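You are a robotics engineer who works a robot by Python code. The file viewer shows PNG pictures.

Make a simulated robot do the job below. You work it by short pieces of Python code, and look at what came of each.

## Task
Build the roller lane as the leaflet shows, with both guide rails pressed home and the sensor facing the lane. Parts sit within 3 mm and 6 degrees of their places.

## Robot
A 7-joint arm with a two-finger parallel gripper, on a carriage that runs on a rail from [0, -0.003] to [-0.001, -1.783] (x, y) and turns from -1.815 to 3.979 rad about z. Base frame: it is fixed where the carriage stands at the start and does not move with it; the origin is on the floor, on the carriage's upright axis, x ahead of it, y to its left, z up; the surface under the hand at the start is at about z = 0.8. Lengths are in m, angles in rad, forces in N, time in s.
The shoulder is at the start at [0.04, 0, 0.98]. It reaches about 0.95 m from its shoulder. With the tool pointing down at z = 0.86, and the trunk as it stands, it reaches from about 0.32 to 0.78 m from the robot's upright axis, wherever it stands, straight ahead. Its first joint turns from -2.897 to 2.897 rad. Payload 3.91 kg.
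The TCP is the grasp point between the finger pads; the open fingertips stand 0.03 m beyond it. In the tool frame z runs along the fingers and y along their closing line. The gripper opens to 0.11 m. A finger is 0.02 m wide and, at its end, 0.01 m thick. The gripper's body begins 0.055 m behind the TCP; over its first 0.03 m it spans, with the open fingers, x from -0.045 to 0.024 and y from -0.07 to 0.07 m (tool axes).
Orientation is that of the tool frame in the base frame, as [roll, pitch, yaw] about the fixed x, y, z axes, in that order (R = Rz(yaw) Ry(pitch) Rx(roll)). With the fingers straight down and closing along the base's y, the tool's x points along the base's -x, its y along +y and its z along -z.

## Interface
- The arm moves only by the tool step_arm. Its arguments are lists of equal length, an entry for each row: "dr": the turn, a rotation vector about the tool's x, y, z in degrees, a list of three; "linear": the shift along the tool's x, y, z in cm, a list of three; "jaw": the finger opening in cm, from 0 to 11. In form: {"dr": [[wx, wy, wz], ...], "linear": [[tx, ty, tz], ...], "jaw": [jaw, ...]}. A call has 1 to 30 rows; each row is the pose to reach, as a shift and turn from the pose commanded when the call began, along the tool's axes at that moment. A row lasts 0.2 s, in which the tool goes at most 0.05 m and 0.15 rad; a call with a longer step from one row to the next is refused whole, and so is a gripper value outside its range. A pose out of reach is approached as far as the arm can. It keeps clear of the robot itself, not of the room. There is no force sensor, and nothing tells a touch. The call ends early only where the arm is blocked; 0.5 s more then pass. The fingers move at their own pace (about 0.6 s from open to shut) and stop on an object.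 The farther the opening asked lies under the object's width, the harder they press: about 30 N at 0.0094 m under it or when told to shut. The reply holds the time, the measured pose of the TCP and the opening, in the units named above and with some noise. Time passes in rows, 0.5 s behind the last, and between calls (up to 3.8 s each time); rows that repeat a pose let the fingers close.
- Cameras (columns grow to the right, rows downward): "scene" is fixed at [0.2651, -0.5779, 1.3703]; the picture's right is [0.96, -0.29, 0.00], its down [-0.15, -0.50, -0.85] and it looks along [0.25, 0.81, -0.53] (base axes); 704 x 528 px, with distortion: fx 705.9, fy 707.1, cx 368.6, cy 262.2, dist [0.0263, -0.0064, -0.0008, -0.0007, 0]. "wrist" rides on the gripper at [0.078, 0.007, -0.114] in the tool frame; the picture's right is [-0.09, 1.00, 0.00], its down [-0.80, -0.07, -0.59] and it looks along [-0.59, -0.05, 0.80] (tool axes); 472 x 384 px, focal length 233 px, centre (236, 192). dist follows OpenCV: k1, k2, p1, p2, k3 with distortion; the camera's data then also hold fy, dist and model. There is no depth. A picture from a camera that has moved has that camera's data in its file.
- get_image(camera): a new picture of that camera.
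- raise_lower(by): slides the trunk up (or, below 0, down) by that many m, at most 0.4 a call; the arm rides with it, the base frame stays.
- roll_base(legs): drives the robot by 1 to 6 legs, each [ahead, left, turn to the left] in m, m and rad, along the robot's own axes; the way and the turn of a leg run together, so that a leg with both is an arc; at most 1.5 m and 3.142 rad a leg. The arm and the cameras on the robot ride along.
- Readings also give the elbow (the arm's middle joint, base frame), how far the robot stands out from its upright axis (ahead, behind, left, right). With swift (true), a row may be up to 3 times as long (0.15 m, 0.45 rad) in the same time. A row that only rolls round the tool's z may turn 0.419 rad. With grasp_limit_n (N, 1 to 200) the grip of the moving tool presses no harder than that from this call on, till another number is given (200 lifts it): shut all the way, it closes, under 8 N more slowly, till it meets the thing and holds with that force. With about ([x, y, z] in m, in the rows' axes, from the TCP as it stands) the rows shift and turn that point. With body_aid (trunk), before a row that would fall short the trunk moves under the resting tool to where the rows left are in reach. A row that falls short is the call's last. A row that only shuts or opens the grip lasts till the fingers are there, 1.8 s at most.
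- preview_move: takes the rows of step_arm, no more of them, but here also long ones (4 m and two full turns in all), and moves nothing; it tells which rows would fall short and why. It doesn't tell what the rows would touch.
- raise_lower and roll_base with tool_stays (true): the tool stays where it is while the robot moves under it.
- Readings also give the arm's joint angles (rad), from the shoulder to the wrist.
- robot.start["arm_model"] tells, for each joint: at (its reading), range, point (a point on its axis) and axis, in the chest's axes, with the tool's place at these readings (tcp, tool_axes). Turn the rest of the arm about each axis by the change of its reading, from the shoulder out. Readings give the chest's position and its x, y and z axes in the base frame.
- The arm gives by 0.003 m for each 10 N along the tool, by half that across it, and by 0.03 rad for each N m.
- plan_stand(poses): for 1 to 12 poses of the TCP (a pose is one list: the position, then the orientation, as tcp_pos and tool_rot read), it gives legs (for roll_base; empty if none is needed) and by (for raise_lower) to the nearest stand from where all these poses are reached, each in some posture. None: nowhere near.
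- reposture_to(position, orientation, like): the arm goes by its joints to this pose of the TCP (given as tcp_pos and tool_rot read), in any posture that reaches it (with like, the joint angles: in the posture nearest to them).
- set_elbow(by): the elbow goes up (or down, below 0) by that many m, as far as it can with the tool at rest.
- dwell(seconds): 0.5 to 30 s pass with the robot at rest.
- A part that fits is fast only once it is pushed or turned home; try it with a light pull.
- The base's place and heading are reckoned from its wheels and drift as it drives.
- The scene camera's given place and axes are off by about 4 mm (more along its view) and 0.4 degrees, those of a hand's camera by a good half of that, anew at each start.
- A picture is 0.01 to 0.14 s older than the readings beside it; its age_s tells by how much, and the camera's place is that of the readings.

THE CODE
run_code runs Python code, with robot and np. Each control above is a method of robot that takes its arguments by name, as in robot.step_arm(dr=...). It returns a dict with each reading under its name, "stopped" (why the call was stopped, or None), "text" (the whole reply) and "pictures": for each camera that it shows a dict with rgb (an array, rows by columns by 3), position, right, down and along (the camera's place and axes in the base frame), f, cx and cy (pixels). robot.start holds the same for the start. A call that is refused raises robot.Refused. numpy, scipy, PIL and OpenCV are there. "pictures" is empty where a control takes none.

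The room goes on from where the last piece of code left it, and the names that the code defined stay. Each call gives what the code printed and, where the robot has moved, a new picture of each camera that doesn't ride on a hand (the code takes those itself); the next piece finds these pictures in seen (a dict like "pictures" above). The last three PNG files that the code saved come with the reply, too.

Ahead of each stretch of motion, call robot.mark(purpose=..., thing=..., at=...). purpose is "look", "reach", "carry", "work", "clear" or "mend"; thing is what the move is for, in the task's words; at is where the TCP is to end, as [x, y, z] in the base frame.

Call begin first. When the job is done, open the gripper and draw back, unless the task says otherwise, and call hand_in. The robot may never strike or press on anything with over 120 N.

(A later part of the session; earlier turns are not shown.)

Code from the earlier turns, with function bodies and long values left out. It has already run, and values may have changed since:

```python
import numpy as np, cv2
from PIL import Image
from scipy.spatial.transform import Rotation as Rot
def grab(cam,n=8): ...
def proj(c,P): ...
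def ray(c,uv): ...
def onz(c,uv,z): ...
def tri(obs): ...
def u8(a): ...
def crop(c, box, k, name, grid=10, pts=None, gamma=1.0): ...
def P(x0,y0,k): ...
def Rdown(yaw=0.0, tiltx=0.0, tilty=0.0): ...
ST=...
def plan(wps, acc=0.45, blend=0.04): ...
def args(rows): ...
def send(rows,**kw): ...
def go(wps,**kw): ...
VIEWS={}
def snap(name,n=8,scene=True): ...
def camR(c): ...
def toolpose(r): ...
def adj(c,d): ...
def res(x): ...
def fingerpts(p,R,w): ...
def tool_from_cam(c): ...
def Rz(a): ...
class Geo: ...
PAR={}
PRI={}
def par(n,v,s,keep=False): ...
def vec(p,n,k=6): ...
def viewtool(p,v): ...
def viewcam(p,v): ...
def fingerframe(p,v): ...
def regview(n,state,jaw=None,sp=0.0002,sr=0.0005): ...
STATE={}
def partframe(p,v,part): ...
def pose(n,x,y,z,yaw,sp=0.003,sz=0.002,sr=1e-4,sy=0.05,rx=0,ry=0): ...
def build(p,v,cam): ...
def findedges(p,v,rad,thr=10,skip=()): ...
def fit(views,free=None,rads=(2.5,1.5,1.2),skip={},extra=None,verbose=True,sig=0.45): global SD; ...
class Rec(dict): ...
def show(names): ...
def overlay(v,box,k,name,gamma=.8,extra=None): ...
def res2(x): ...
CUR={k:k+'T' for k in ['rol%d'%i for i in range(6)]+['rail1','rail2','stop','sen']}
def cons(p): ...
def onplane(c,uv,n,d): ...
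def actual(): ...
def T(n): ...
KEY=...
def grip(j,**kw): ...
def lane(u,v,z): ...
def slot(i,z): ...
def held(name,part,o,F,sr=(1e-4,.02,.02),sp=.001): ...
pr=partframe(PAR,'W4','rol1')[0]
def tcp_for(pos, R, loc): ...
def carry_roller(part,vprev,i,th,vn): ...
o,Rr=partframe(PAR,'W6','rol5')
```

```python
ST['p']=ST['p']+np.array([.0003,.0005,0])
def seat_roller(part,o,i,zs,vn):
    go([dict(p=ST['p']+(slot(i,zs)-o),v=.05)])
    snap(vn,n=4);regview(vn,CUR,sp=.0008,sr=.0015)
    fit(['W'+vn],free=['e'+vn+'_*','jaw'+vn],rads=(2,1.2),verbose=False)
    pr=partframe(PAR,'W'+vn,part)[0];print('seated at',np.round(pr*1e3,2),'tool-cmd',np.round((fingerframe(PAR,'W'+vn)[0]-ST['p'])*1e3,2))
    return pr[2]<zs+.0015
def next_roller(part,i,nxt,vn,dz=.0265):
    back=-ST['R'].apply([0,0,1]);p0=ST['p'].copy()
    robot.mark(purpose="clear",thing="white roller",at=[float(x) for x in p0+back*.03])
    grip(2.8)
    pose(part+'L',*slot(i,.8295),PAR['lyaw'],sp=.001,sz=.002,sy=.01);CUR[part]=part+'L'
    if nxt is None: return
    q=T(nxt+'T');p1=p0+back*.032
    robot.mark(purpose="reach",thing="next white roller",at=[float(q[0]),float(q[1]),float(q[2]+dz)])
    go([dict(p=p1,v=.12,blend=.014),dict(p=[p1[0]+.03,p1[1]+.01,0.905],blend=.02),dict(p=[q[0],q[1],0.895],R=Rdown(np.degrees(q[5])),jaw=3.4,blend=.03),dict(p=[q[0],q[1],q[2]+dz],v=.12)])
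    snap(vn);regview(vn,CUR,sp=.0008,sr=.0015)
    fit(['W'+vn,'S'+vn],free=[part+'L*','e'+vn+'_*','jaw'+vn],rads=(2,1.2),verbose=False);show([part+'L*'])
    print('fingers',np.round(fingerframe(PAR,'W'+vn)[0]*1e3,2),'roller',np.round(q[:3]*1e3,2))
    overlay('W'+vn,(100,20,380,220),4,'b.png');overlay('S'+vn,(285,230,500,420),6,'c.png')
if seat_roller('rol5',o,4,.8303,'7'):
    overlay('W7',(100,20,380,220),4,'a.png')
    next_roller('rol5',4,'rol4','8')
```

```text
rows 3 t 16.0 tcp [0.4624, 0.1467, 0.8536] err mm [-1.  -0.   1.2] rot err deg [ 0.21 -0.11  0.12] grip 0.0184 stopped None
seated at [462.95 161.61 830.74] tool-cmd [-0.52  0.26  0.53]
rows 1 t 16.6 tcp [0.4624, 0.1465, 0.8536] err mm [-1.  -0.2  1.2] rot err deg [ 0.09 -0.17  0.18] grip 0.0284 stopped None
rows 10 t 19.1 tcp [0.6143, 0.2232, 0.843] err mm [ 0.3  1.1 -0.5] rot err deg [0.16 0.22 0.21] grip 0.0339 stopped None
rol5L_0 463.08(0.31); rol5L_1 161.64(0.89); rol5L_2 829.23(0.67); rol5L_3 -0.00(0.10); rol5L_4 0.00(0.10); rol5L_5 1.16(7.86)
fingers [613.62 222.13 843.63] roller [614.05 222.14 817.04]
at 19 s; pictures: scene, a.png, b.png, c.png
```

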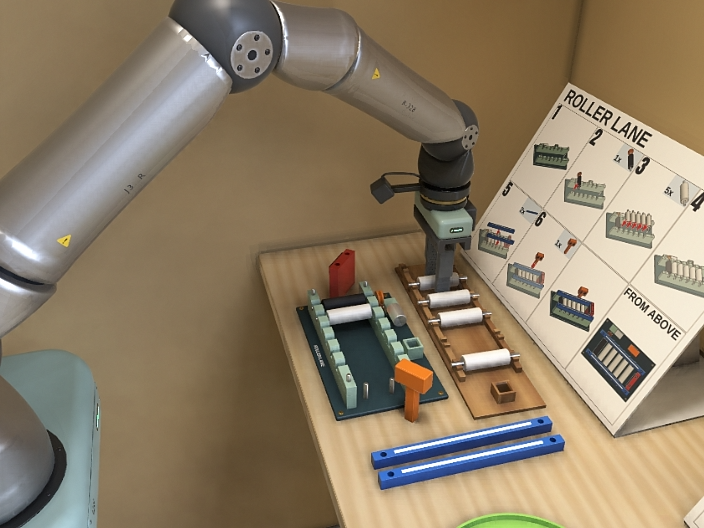

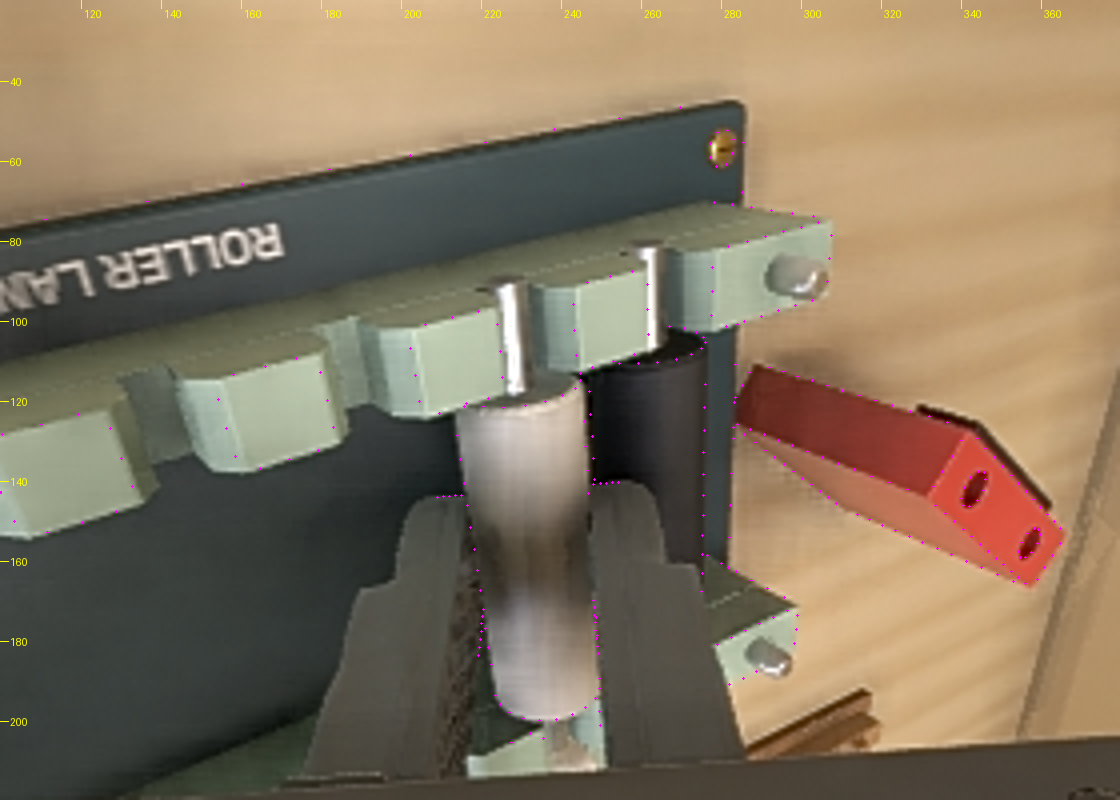

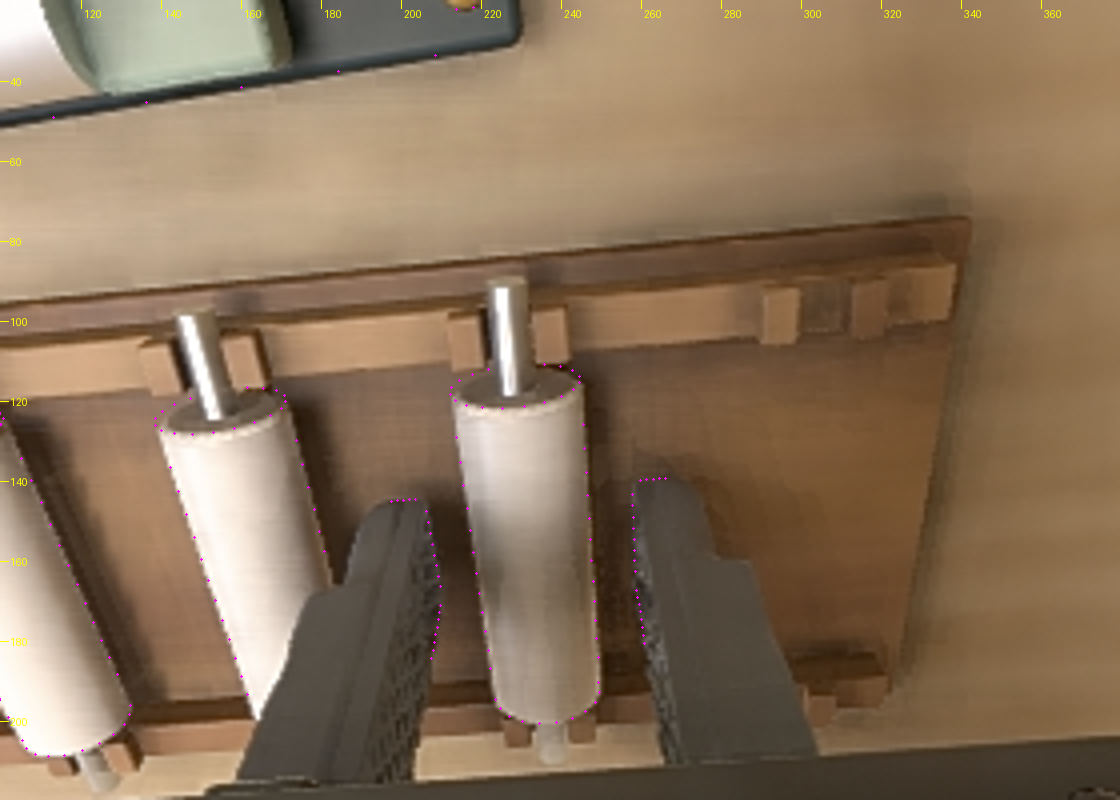

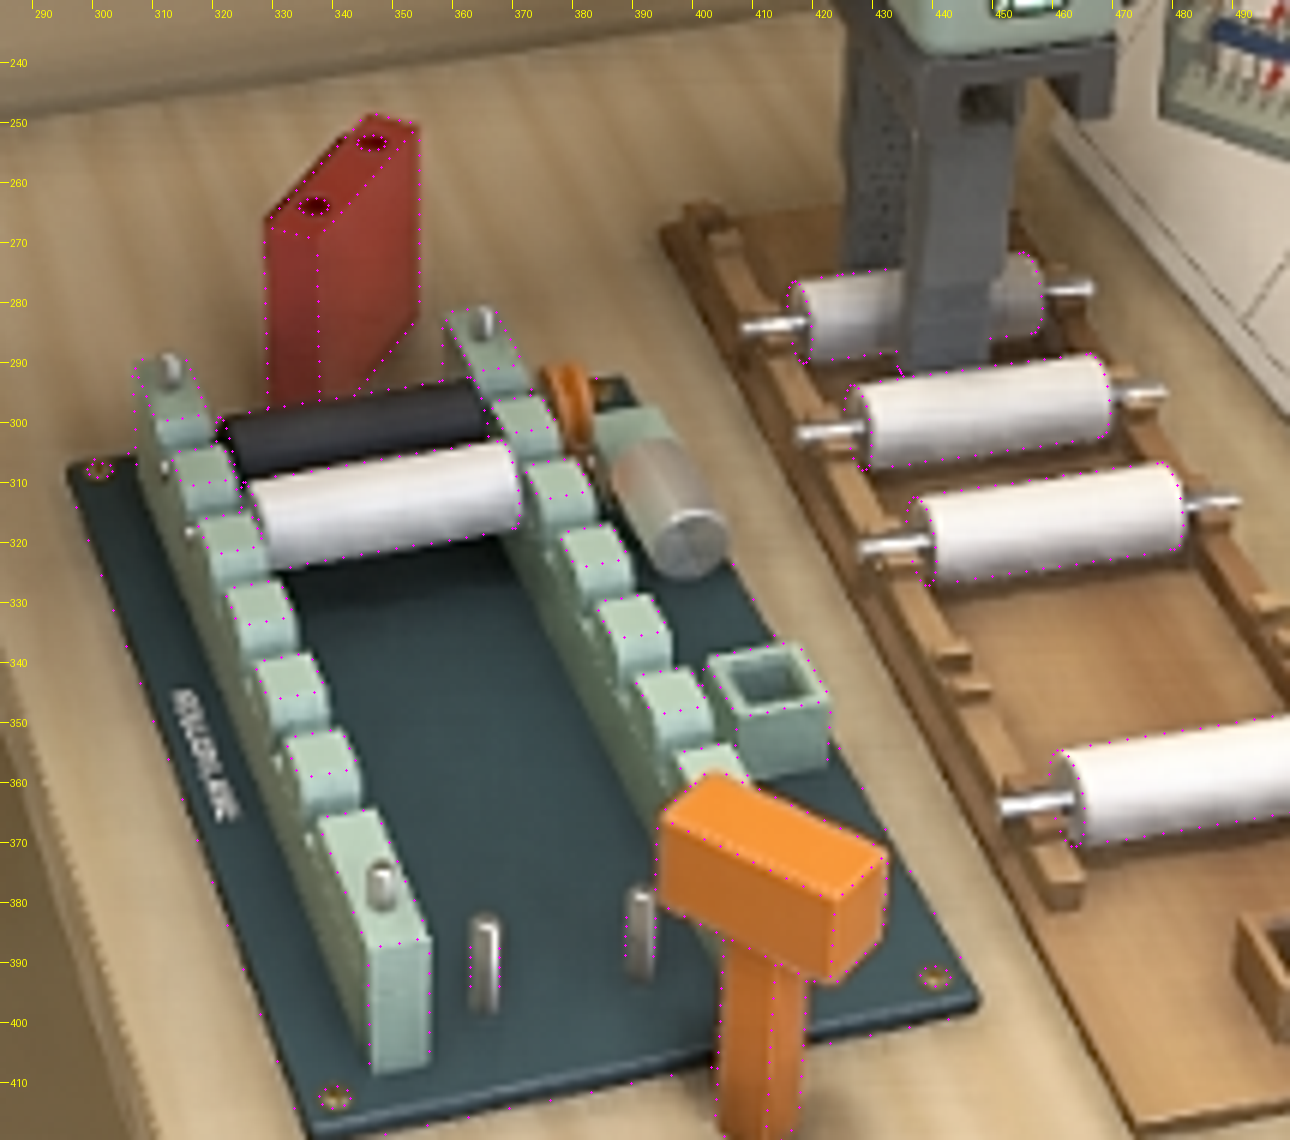

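```python
def place_roller(part,vprev,i,th,zs,vn):
    o,F=fingerframe(PAR,'W'+vprev);held('H'+part,part,o,Rot.from_matrix(F),sp=.0004)
    PAR['H'+part+'_1']=0;PRI['H'+part+'_1']=(0,.0003)
    loc=T('H'+part)[:3];R=Rdown(np.degrees(PAR['lyaw']),th);p0=ST['p'].copy()
    end=tcp_for(slot(i,zs),R,loc)+[0,-.0002,-.0002]
    wps=[dict(p=[p0[0],p0[1],0.903],v=.15,blend=.035),dict(p=end+[0,0,.878-zs],R=R,blend=.018),dict(p=end+[0,0,.850-zs],v=.1,blend=0),dict(p=end,v=.04)]
    pv=robot.preview_move(**args(plan(wps)));assert 'every row is in reach' in pv['text'],pv['text']
    robot.mark(purpose="carry",thing="white roller",at=[float(x) for x in end])
    grip(1.0);r=go(wps);assert not r['stopped']
    snap(vn,n=4);regview(vn,CUR,sp=.0008,sr=.0015)
    fit(['W'+vn],free=['H'+part+'*','e'+vn+'_*','jaw'+vn],rads=(2,1.2),verbose=False);show(['H'+part+'*'])
    pr=partframe(PAR,'W'+vn,part)[0];print('at',np.round(pr*1e3,2),'slot',np.round(slot(i,zs)*1e3,2),'tool-cmd',np.round((fingerframe(PAR,'W'+vn)[0]-ST['p'])*1e3,2))
    overlay('W'+vn,(100,20,380,220),4,'a.png')
    return abs(pr[2]-zs)<.0015 and abs(pr[0]-slot(i,0)[0])<.002 and abs(pr[1]-slot(i,0)[1])<.0015
ok=place_roller('rol4','8',3,33,.8303,'9')
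if ok: next_roller('rol4',3,'rol3','10')
```

```text
Hrol4 [  0.6  -0.1 -26.6   0.    0.   -3.1]
rows 1 t 19.6 tcp [0.6142, 0.2231, 0.8431] err mm [ 0.2  1.  -0.4] rot err deg [-0.17 -0.39  0.15] grip 0.0185 stopped None
rows 12 t 22.4 tcp [0.4634, 0.1221, 0.8521] err mm [ 1.   1.  -0.3] rot err deg [-0.02 -0.06 -0.03] grip 0.0185 stopped None
Hrol4_0 0.30(0.21); Hrol4_1 0.04(0.07); Hrol4_2 -26.74(0.32); Hrol4_3 0.00(0.10); Hrol4_4 0.96(7.03); Hrol4_5 -5.20(3.38)
at [462.51 136.06 829.88] slot [463.07 135.74 830.3 ] tool-cmd [-0.14  0.44 -0.07]
rows 1 t 22.9 tcp [0.4636, 0.1229, 0.8529] err mm [1.2 1.8 0.5] rot err deg [-0.25 -0.11  0.03] grip 0.0286 stopped None
rows 10 t 25.4 tcp [0.6129, 0.1777, 0.8444] err mm [1.1 1.4 0.9] rot err deg [ 0.19 -0.24  0.11] grip 0.0336 stopped None
rol4L_0 462.29(0.31); rol4L_1 136.06(0.88); rol4L_2 829.02(0.69); rol4L_3 -0.00(0.10); rol4L_4 0.00(0.10); rol4L_5 2.43(7.62)
fingers [611.83 176.63 844.55] roller [611.82 176.3  816.99]
at 25 s; pictures: scene, a.png, b.png, c.png
```

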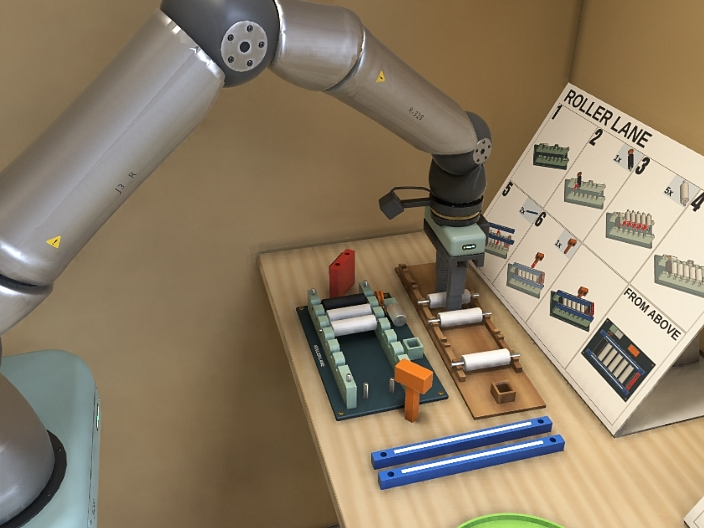

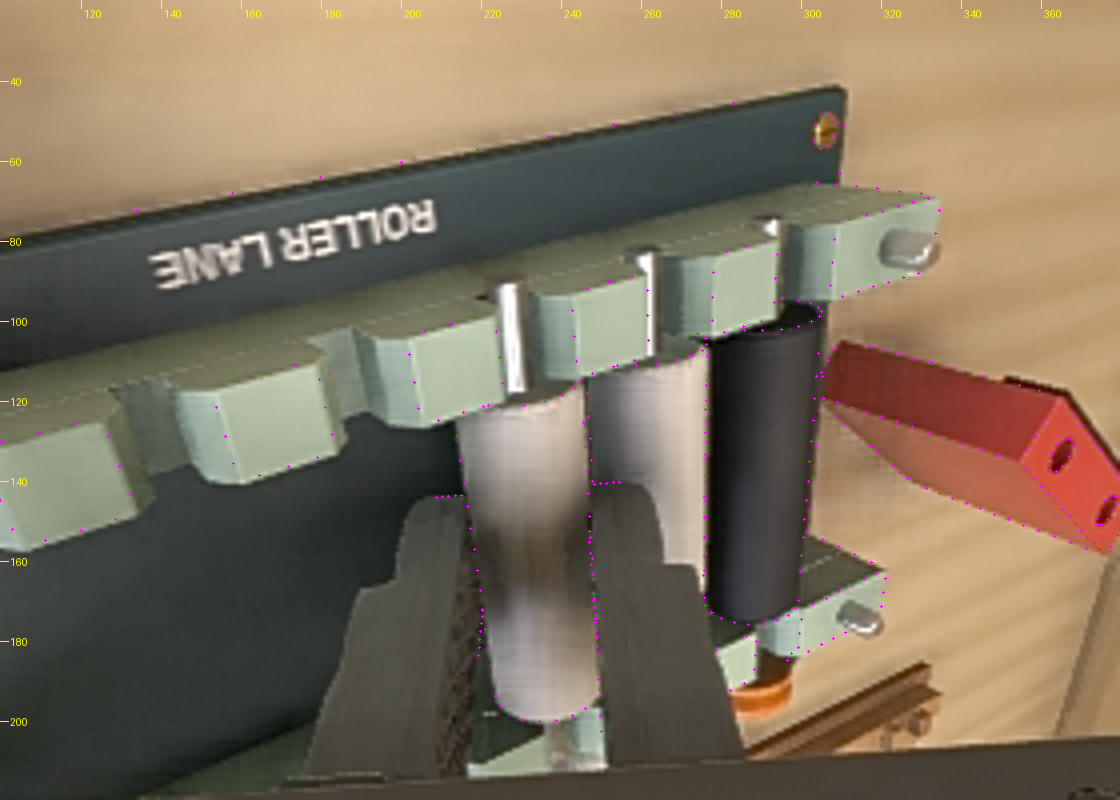

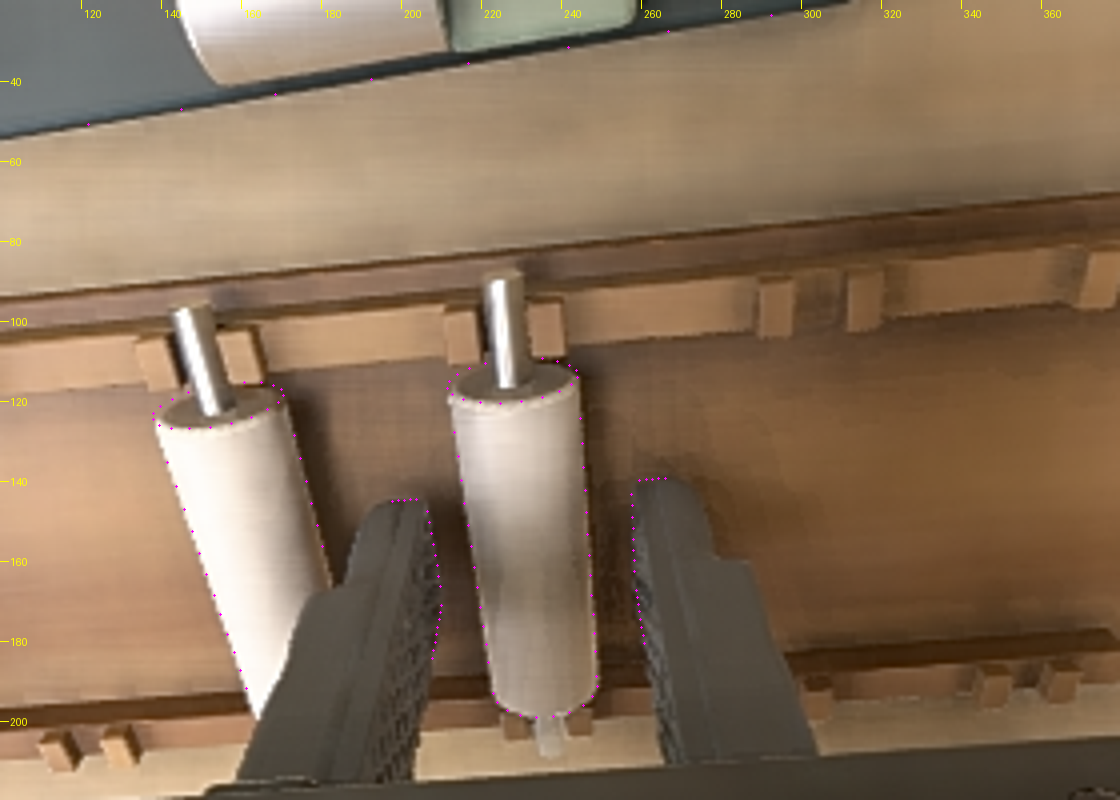

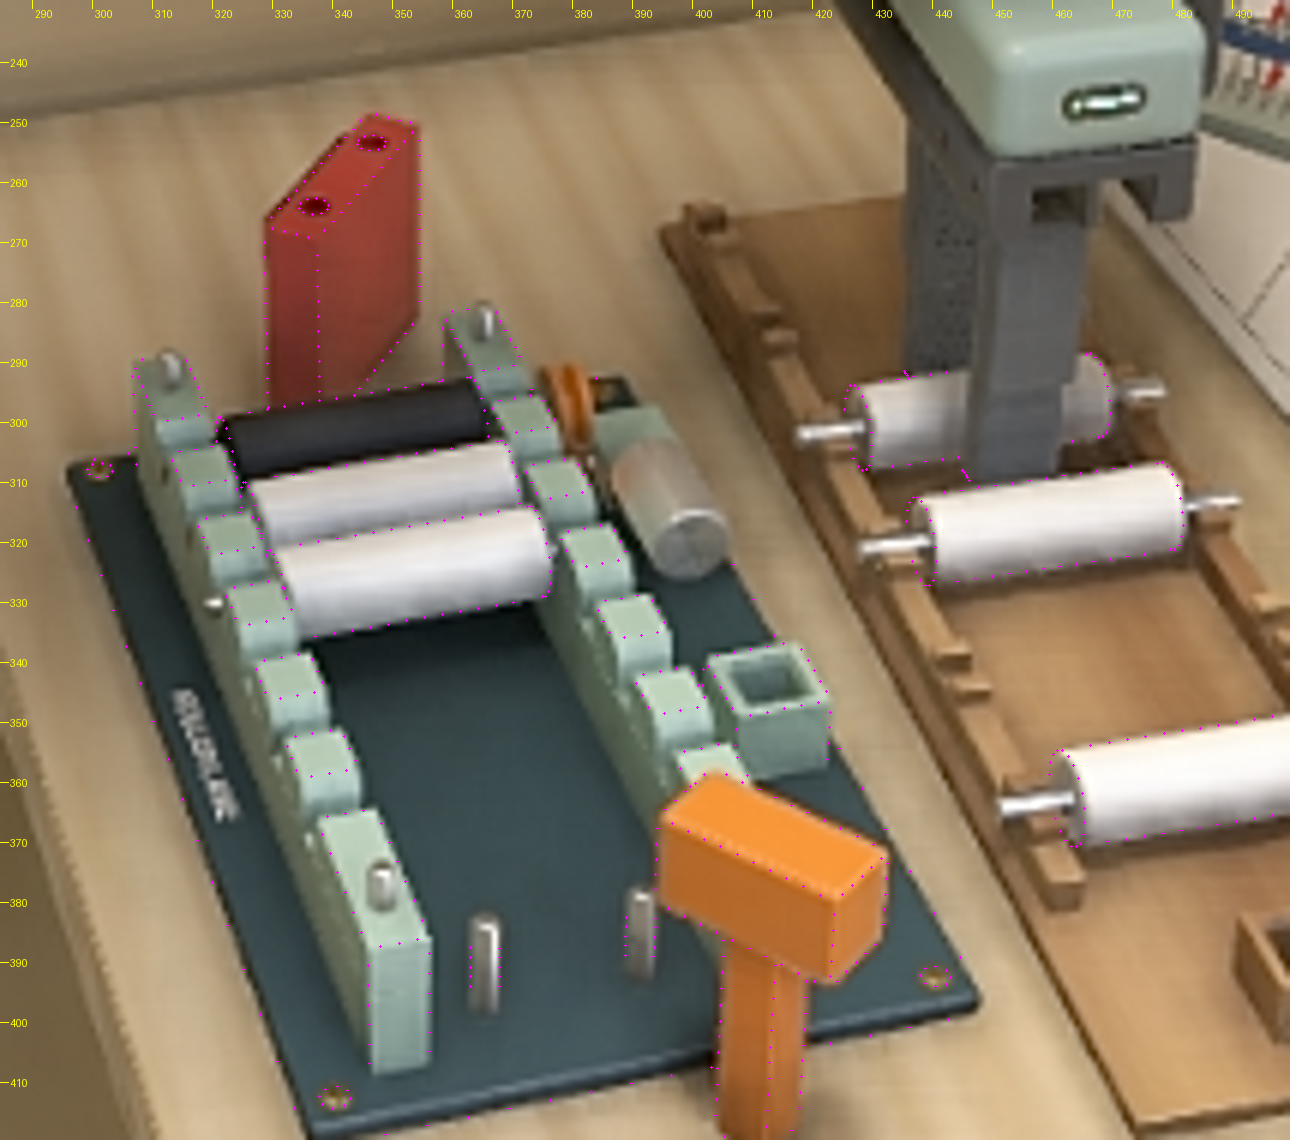

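```python
ok=place_roller('rol3','10',2,29,.8305,'11')
if ok: next_roller('rol3',2,'rol2','12',dz=.0263)
```

```text
Hrol3 [  0.   -0.4 -27.6   0.    0.   -4.1]
rows 1 t 25.9 tcp [0.613, 0.1776, 0.8441] err mm [1.2 1.3 0.6] rot err deg [ 0.19 -0.24  0.11] grip 0.0186 stopped None
rows 11 t 28.6 tcp [0.4642, 0.0969, 0.8556] err mm [1.2 0.7 1.2] rot err deg [-0.03  0.06  0.03] grip 0.0186 stopped None
Hrol3_0 -0.28(0.21); Hrol3_1 0.06(0.08); Hrol3_2 -27.61(0.32); Hrol3_3 0.00(0.10); Hrol3_4 -5.24(7.23); Hrol3_5 -7.83(3.92)
at [462.66 109.76 830.56] slot [463.04 109.75 830.5 ] tool-cmd [-0.03  0.15  0.28]
rows 1 t 29.1 tcp [0.4642, 0.0969, 0.8555] err mm [1.2 0.7 1.1] rot err deg [-0.09  0.06  0.03] grip 0.0276 stopped None
rows 10 t 31.5 tcp [0.6102, 0.1313, 0.8431] err mm [ 0.7  0.8 -0.2] rot err deg [ 0.14 -0.12  0.16] grip 0.0338 stopped None
rol3L_0 462.57(0.31); rol3L_1 109.95(0.87); rol3L_2 828.67(0.70); rol3L_3 -0.00(0.10); rol3L_4 0.00(0.10); rol3L_5 0.30(7.58)
fingers [609.73 130.52 843.16] roller [609.51 130.46 817.02]
at 32 s; pictures: scene, a.png, b.png, c.png
```

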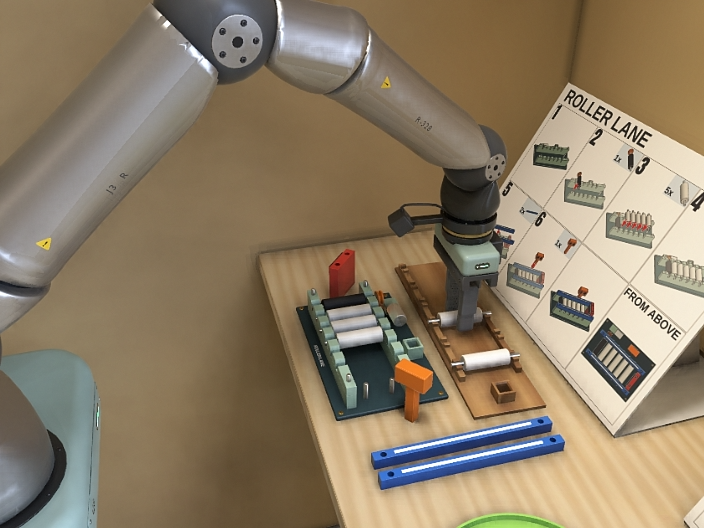

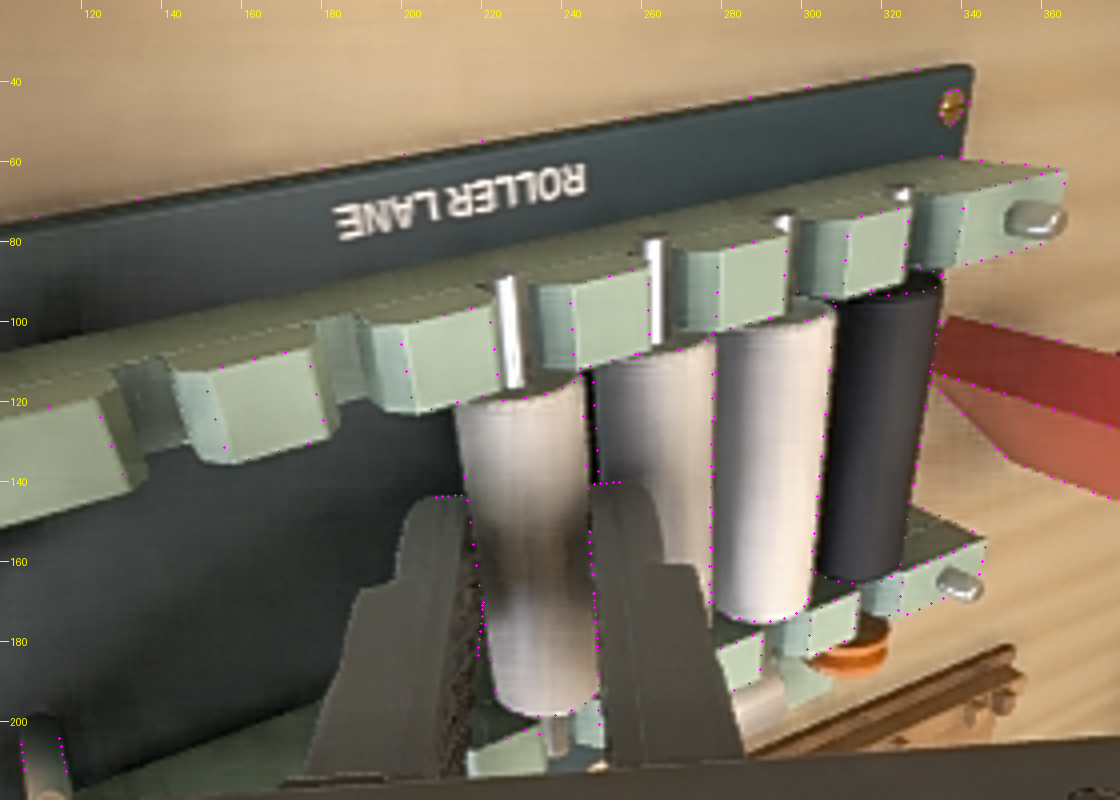

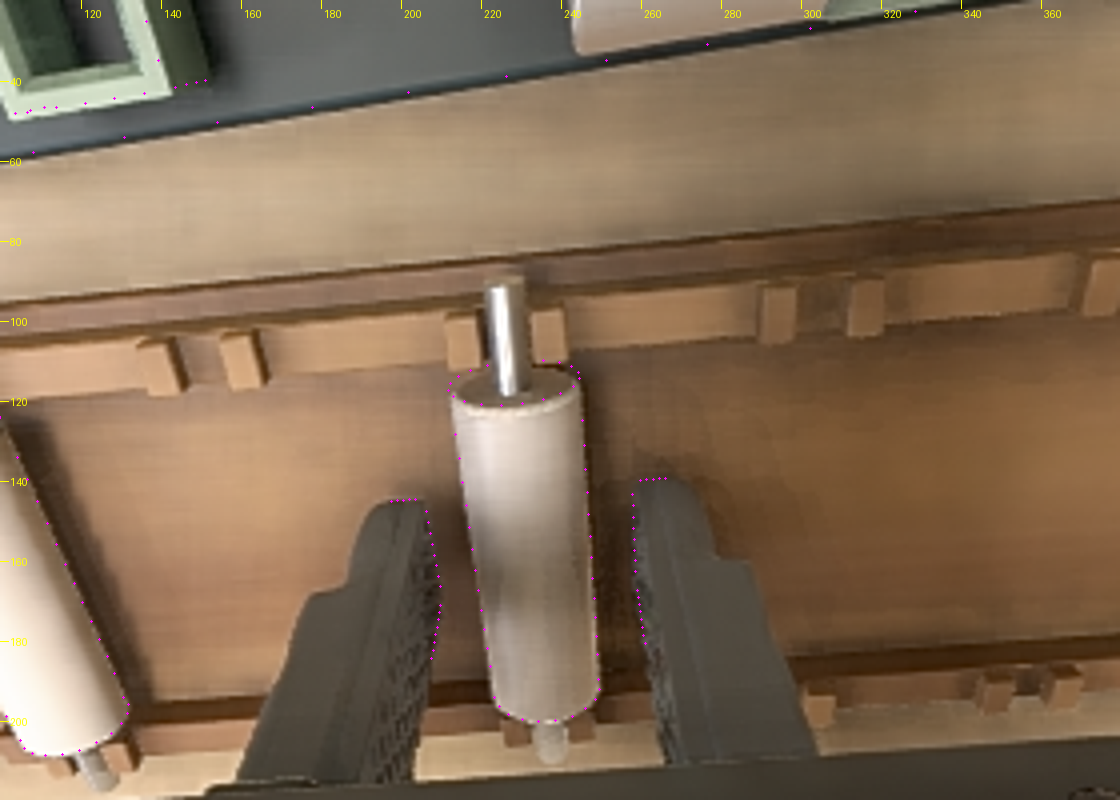

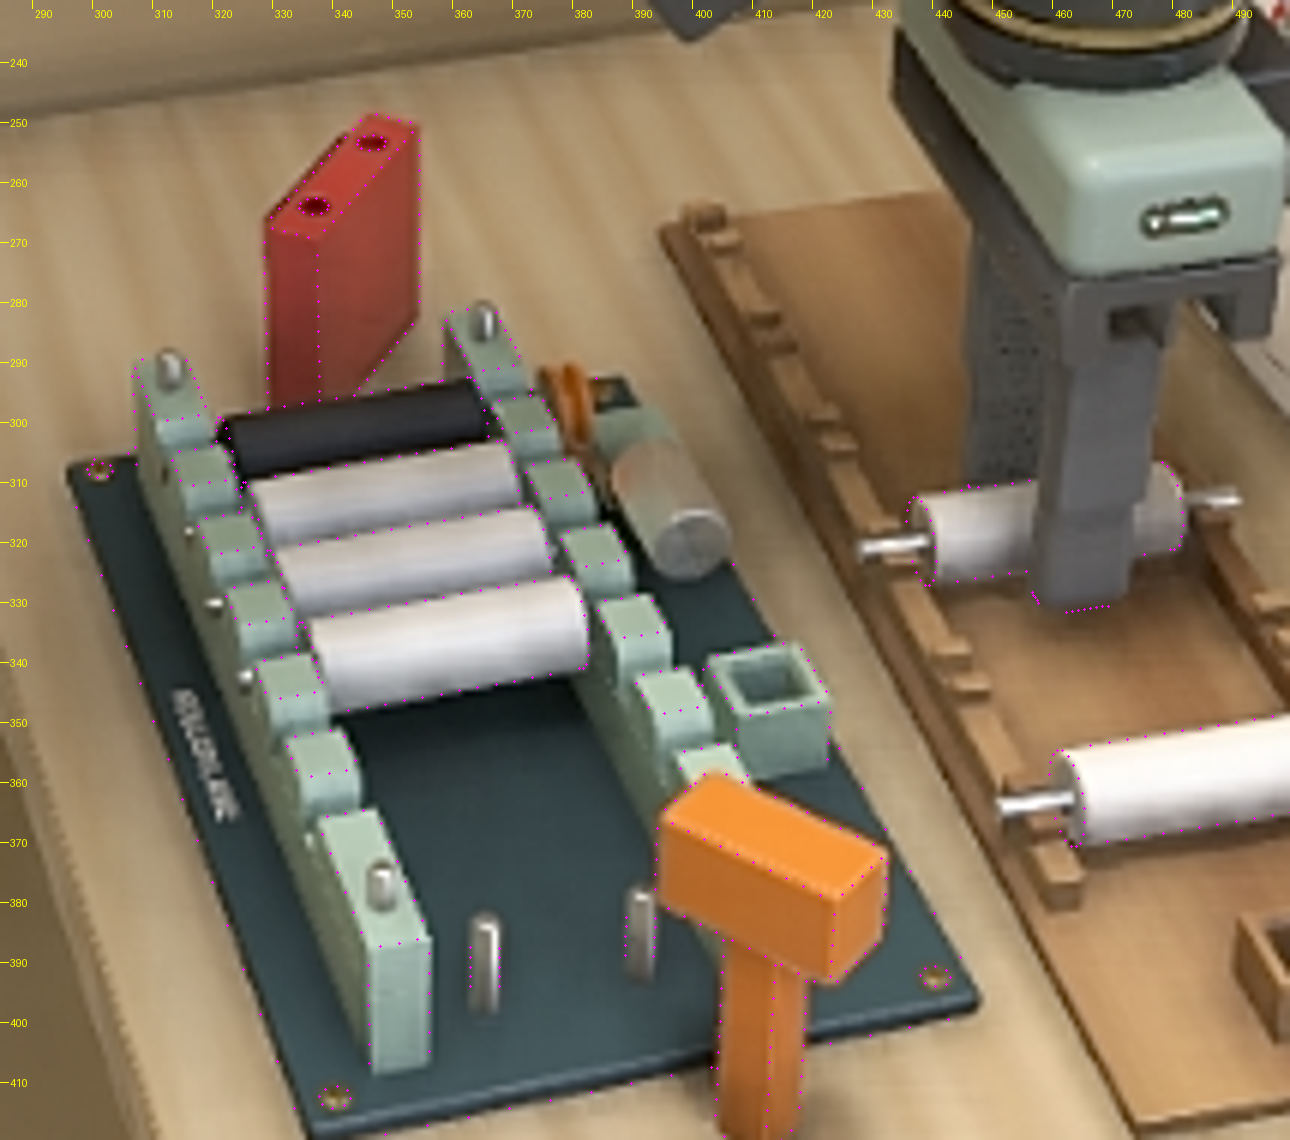

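```python
ok=place_roller('rol2','12',1,25,.8328,'13')
crop(grab('scene',4),(300,270,480,440),7,'d.png')
if ok: next_roller('rol2',1,'rol0','14',dz=.0266)
Image.open('d.png').save('b.png')
```

```text
Hrol2 [ -0.2  -0.1 -26.1   0.    0.   -2.3]
rows 1 t 32.1 tcp [0.6102, 0.1312, 0.8432] err mm [ 0.7  0.7 -0.1] rot err deg [ 0.14 -0.12  0.16] grip 0.0187 stopped None
rows 11 t 34.6 tcp [0.4651, 0.0719, 0.8558] err mm [ 1.9 -0.6 -0.5] rot err deg [-0.04  0.06  0.03] grip 0.0187 stopped None
Hrol2_0 0.06(0.21); Hrol2_1 0.04(0.08); Hrol2_2 -26.05(0.32); Hrol2_3 -0.00(0.10); Hrol2_4 5.08(7.26); Hrol2_5 -1.62(3.66)
at [463.    83.53 832.69] slot [463.02  83.75 832.8 ] tool-cmd [-0.21  0.    0.01]
rows 1 t 35.2 tcp [0.465, 0.072, 0.8561] err mm [ 1.8 -0.5 -0.2] rot err deg [-0.16 -0.06  0.03] grip 0.0276 stopped None
rows 9 t 37.6 tcp [0.6066, 0.0399, 0.8435] err mm [ 1.3  1.4 -0.2] rot err deg [ 0.2  -0.18 -0.19] grip 0.0339 stopped None
rol2L_0 463.28(0.32); rol2L_1 83.76(0.86); rol2L_2 828.93(0.73); rol2L_3 -0.00(0.10); rol2L_4 0.00(0.10); rol2L_5 0.11(7.33)
fingers [605.81  38.4  844.86] roller [605.33  38.48 817.05]
at 38 s; pictures: scene, d.png, c.png, b.png
```

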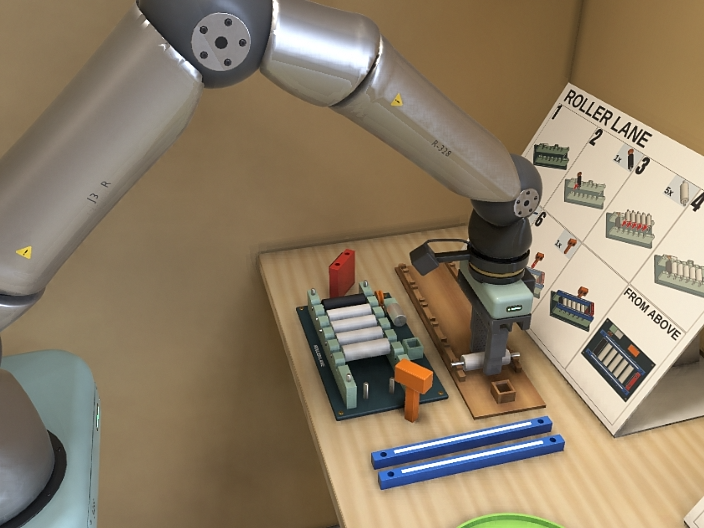

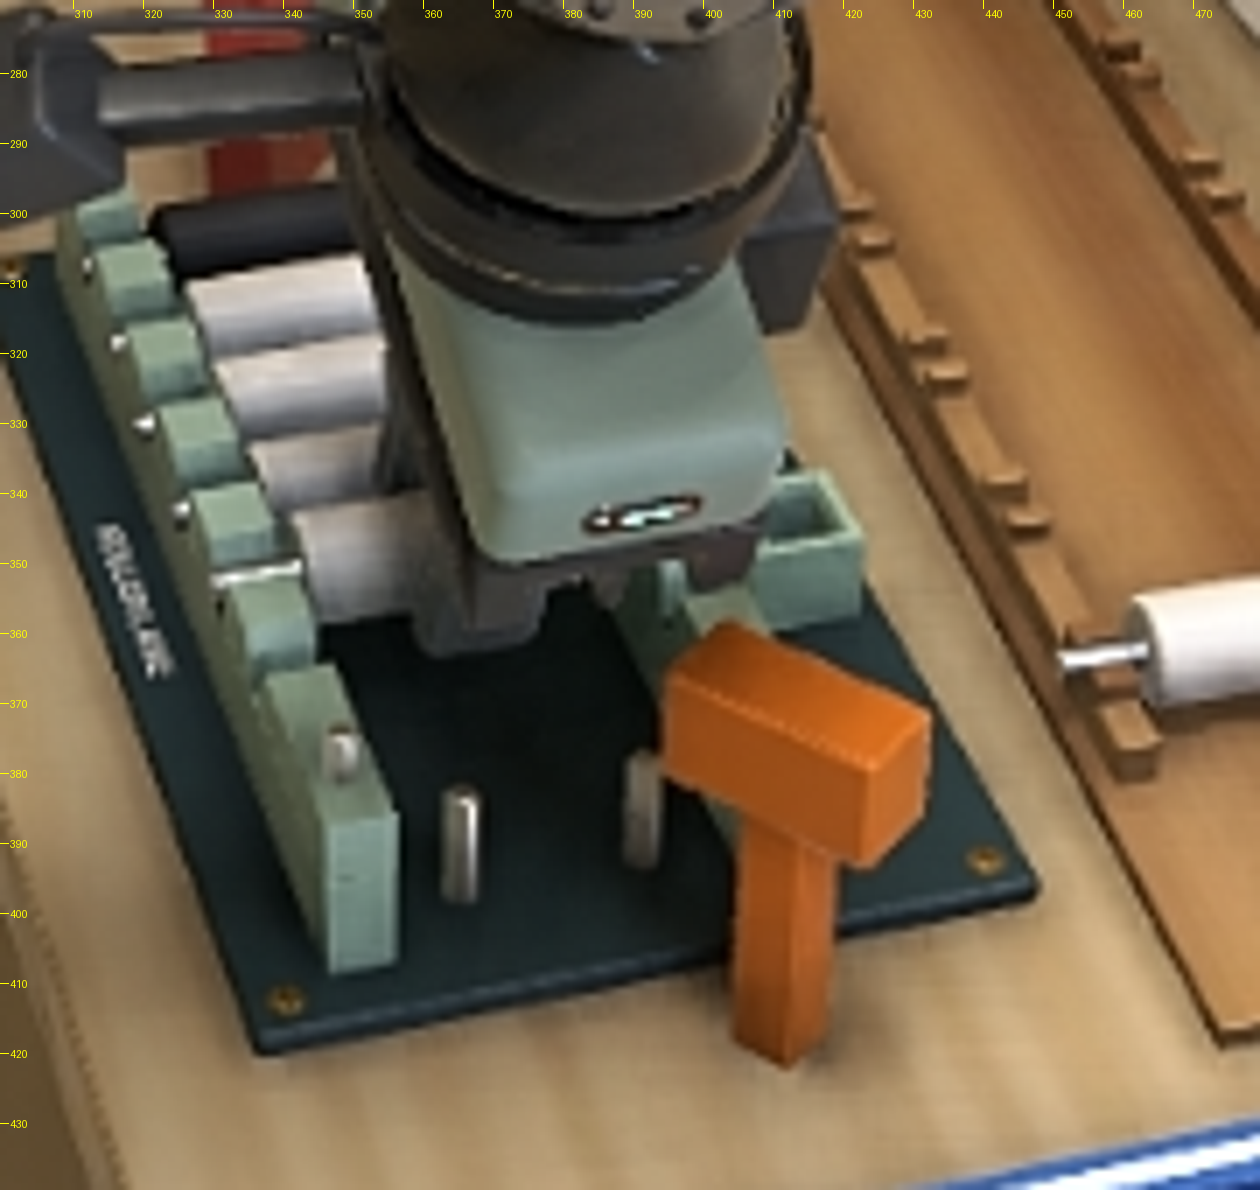

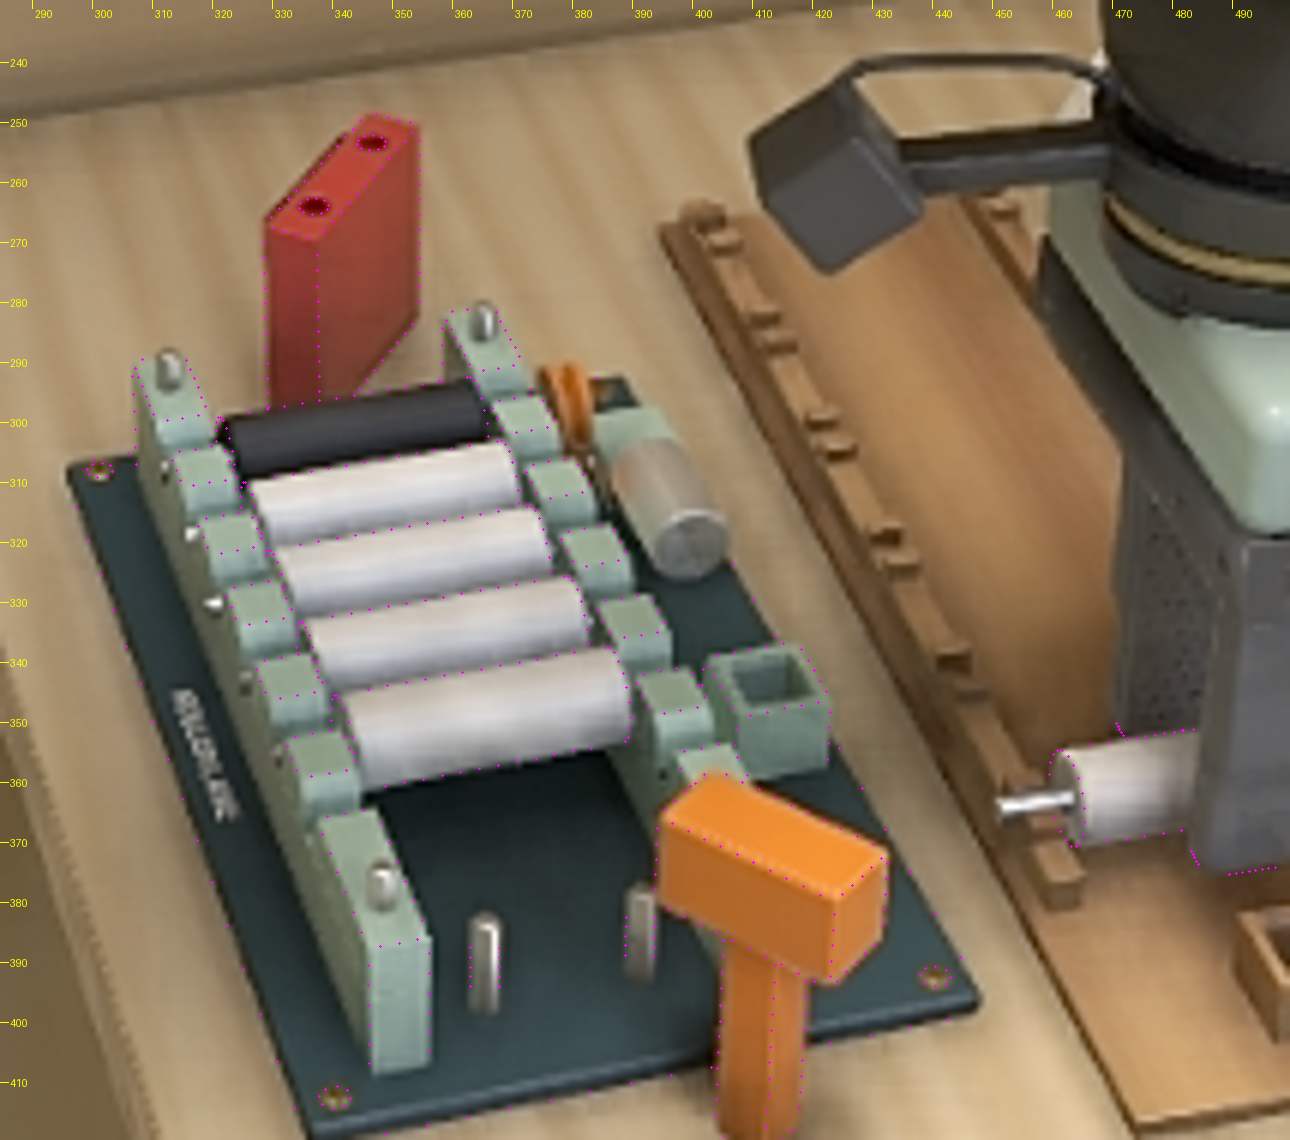

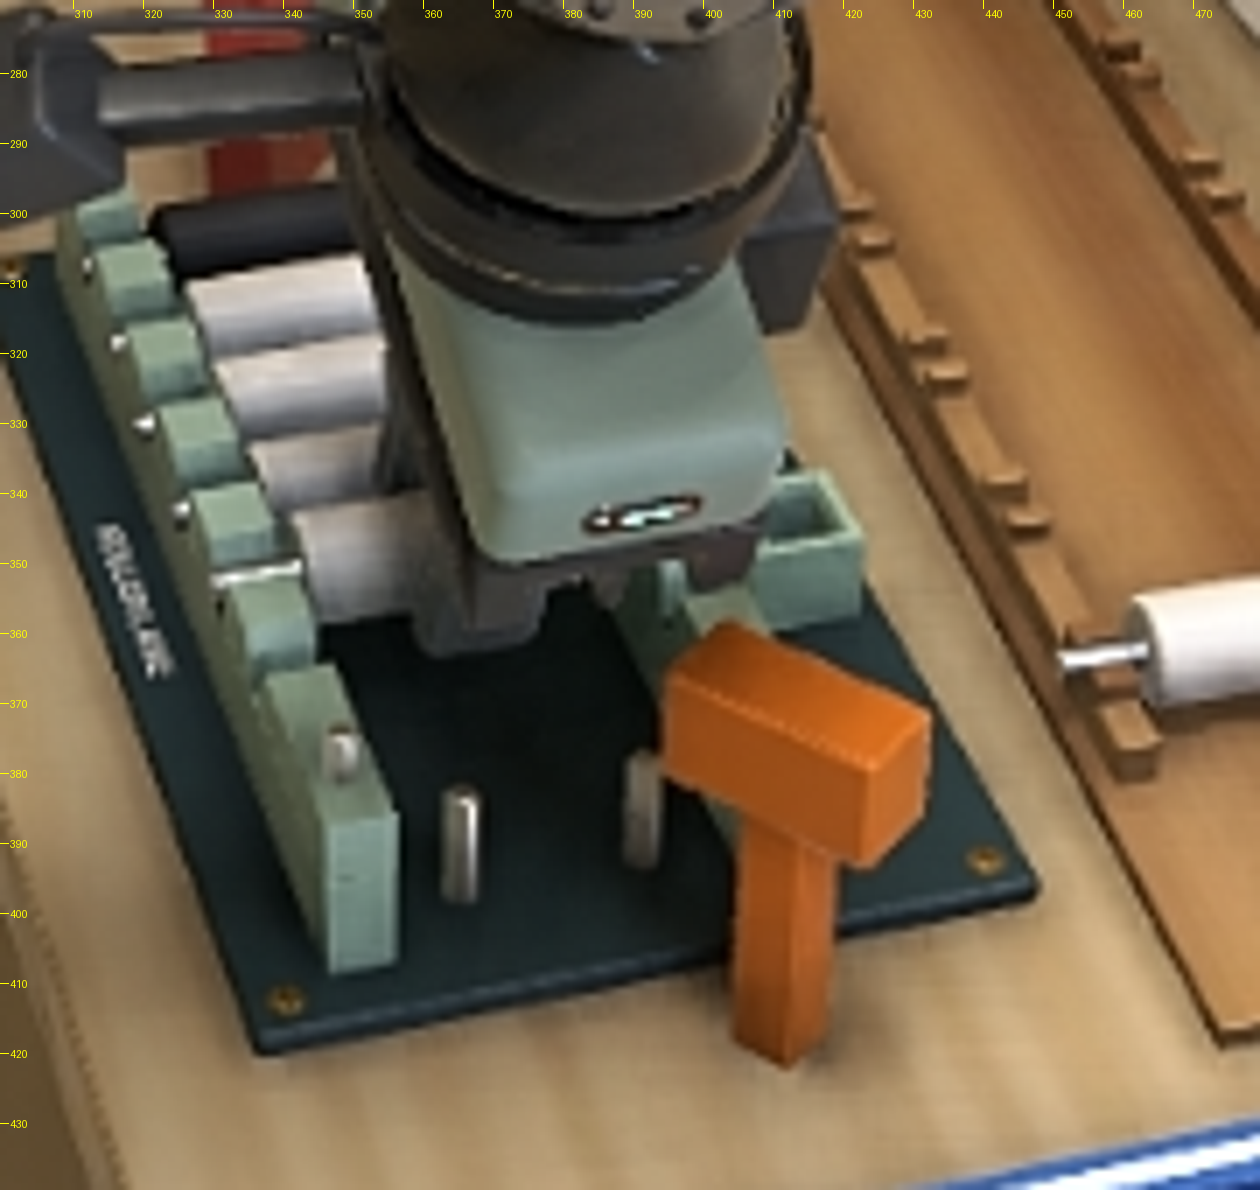

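```python
ok=place_roller('rol0','14',0,24,.8325,'15')
crop(grab('scene',4),(300,270,480,440),6,'d.png')
if ok:
    p0=ST['p'].copy();back=-ST['R'].apply([0,0,1])
    next_roller('rol0',0,None,None)
    q=T('stopT');g=q[:3]+Rz(q[5])@np.array([-.005,.0014,0])+[0,0,.030-.0145]
    robot.mark(purpose="reach",thing="red end stop",at=[float(x) for x in g])
    p1=p0+back*.03
    wps=[dict(p=p1,v=.1,blend=.013),dict(p=[p1[0],p1[1]+.025,0.915],blend=.02),dict(p=[g[0],g[1],0.925],R=Rdown(np.degrees(q[5])),jaw=3.2,blend=.02),dict(p=[g[0],g[1],0.902],v=.1)]
    print(robot.preview_move(**args(plan(wps)))['text']);r=go(wps)
    snap('16');regview('16',CUR,sp=.0008,sr=.0015)
    fit(['W16','S16'],free=['rol0L*','e16_*','jaw16'],rads=(2,1.2));show(['rol0L*','e16_*'])
    print('tool-cmd',np.round((fingerframe(PAR,'W16')[0]-ST['p'])*1e3,2),r['joint angles'])
    overlay('W16',(0,0,400,230),4,'b.png');overlay('S16',(285,230,500,430),6,'c.png')
```

```text
Hrol0 [ -0.5  -0.  -27.8   0.    0.    4.1]
rows 1 t 38.2 tcp [0.6065, 0.0399, 0.8435] err mm [ 1.2  1.4 -0.2] rot err deg [ 0.2  -0.18 -0.19] grip 0.0187 stopped None
rows 10 t 40.5 tcp [0.4648, 0.0465, 0.8578] err mm [1.3 0.3 0.1] rot err deg [-0.3   0.06 -0.26] grip 0.0187 stopped None
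Hrol0_0 -0.26(0.19); Hrol0_1 0.06(0.07); Hrol0_2 -27.65(0.31); Hrol0_3 -0.00(0.10); Hrol0_4 2.48(6.83); Hrol0_5 -5.24(3.45)
at [463.72  57.82 832.87] slot [462.99  57.76 832.5 ] tool-cmd [0.55 0.34 0.44]
rows 1 t 41.5 tcp [0.4645, 0.0465, 0.8579] err mm [1.  0.3 0.2] rot err deg [ 0.27 -0.12 -0.2 ] grip 0.0275 stopped None
every row is in reach
rows 12 t 44.2 tcp [0.4773, 0.2553, 0.9016] err mm [ 1.2  0.3 -0.4] rot err deg [ 0.1   0.11 -0.1 ] grip 0.0317 stopped None
W16 347 / 367 mad 0.17 {'finger': (42, 0.18), 'plate': (23, 0.05), 'rol1': (38, 0.24), 'rol4': (17, 0.34), 'rol5': (30, 0.25), 'screw': (16, 0.2), 'socket': (12, 0.1), 'stop': (86, 0.17), 'wall': (83, 0.14)}
S16 954 / 976 mad 0.11 {'finger': (34, 0.65), 'pin': (20, 0.13), 'plate': (43, 0.09), 'rail1': (127, 0.08), 'rail2': (128, 0.08), 'rol0': (42, 0.14), 'rol1': (31, 0.24), 'rol2': (30, 0.13), 'rol3': (30, 0.13), 'rol4': (26, 0.14), 'rol5': (30, 0.16), 'screw': (24, 0.16), 'sen': (99, 0.17), 'socket': (28, 0.12), 'stop': (71, 0.11), 'wall': (191, 0.1)}
rol0L_0 463.69(0.32); rol0L_1 57.68(0.85); rol0L_2 829.08(0.74); rol0L_3 0.00(0.10); rol0L_4 0.00(0.10); rol0L_5 0.12(7.28); e16_0 0.29(0.09); e16_1 0.88(0.08); e16_2 0.63(0.13); e16_3 1.03(0.99); e16_4 -0.74(1.12); e16_5 0.08(0.51)
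tool-cmd [-0.13 -0.4   0.65] [-0.126, 0.511, 0.522, 1.789, -0.307, 0.923, -0.089]
at 44 s; pictures: scene, d.png, b.png, c.png
```

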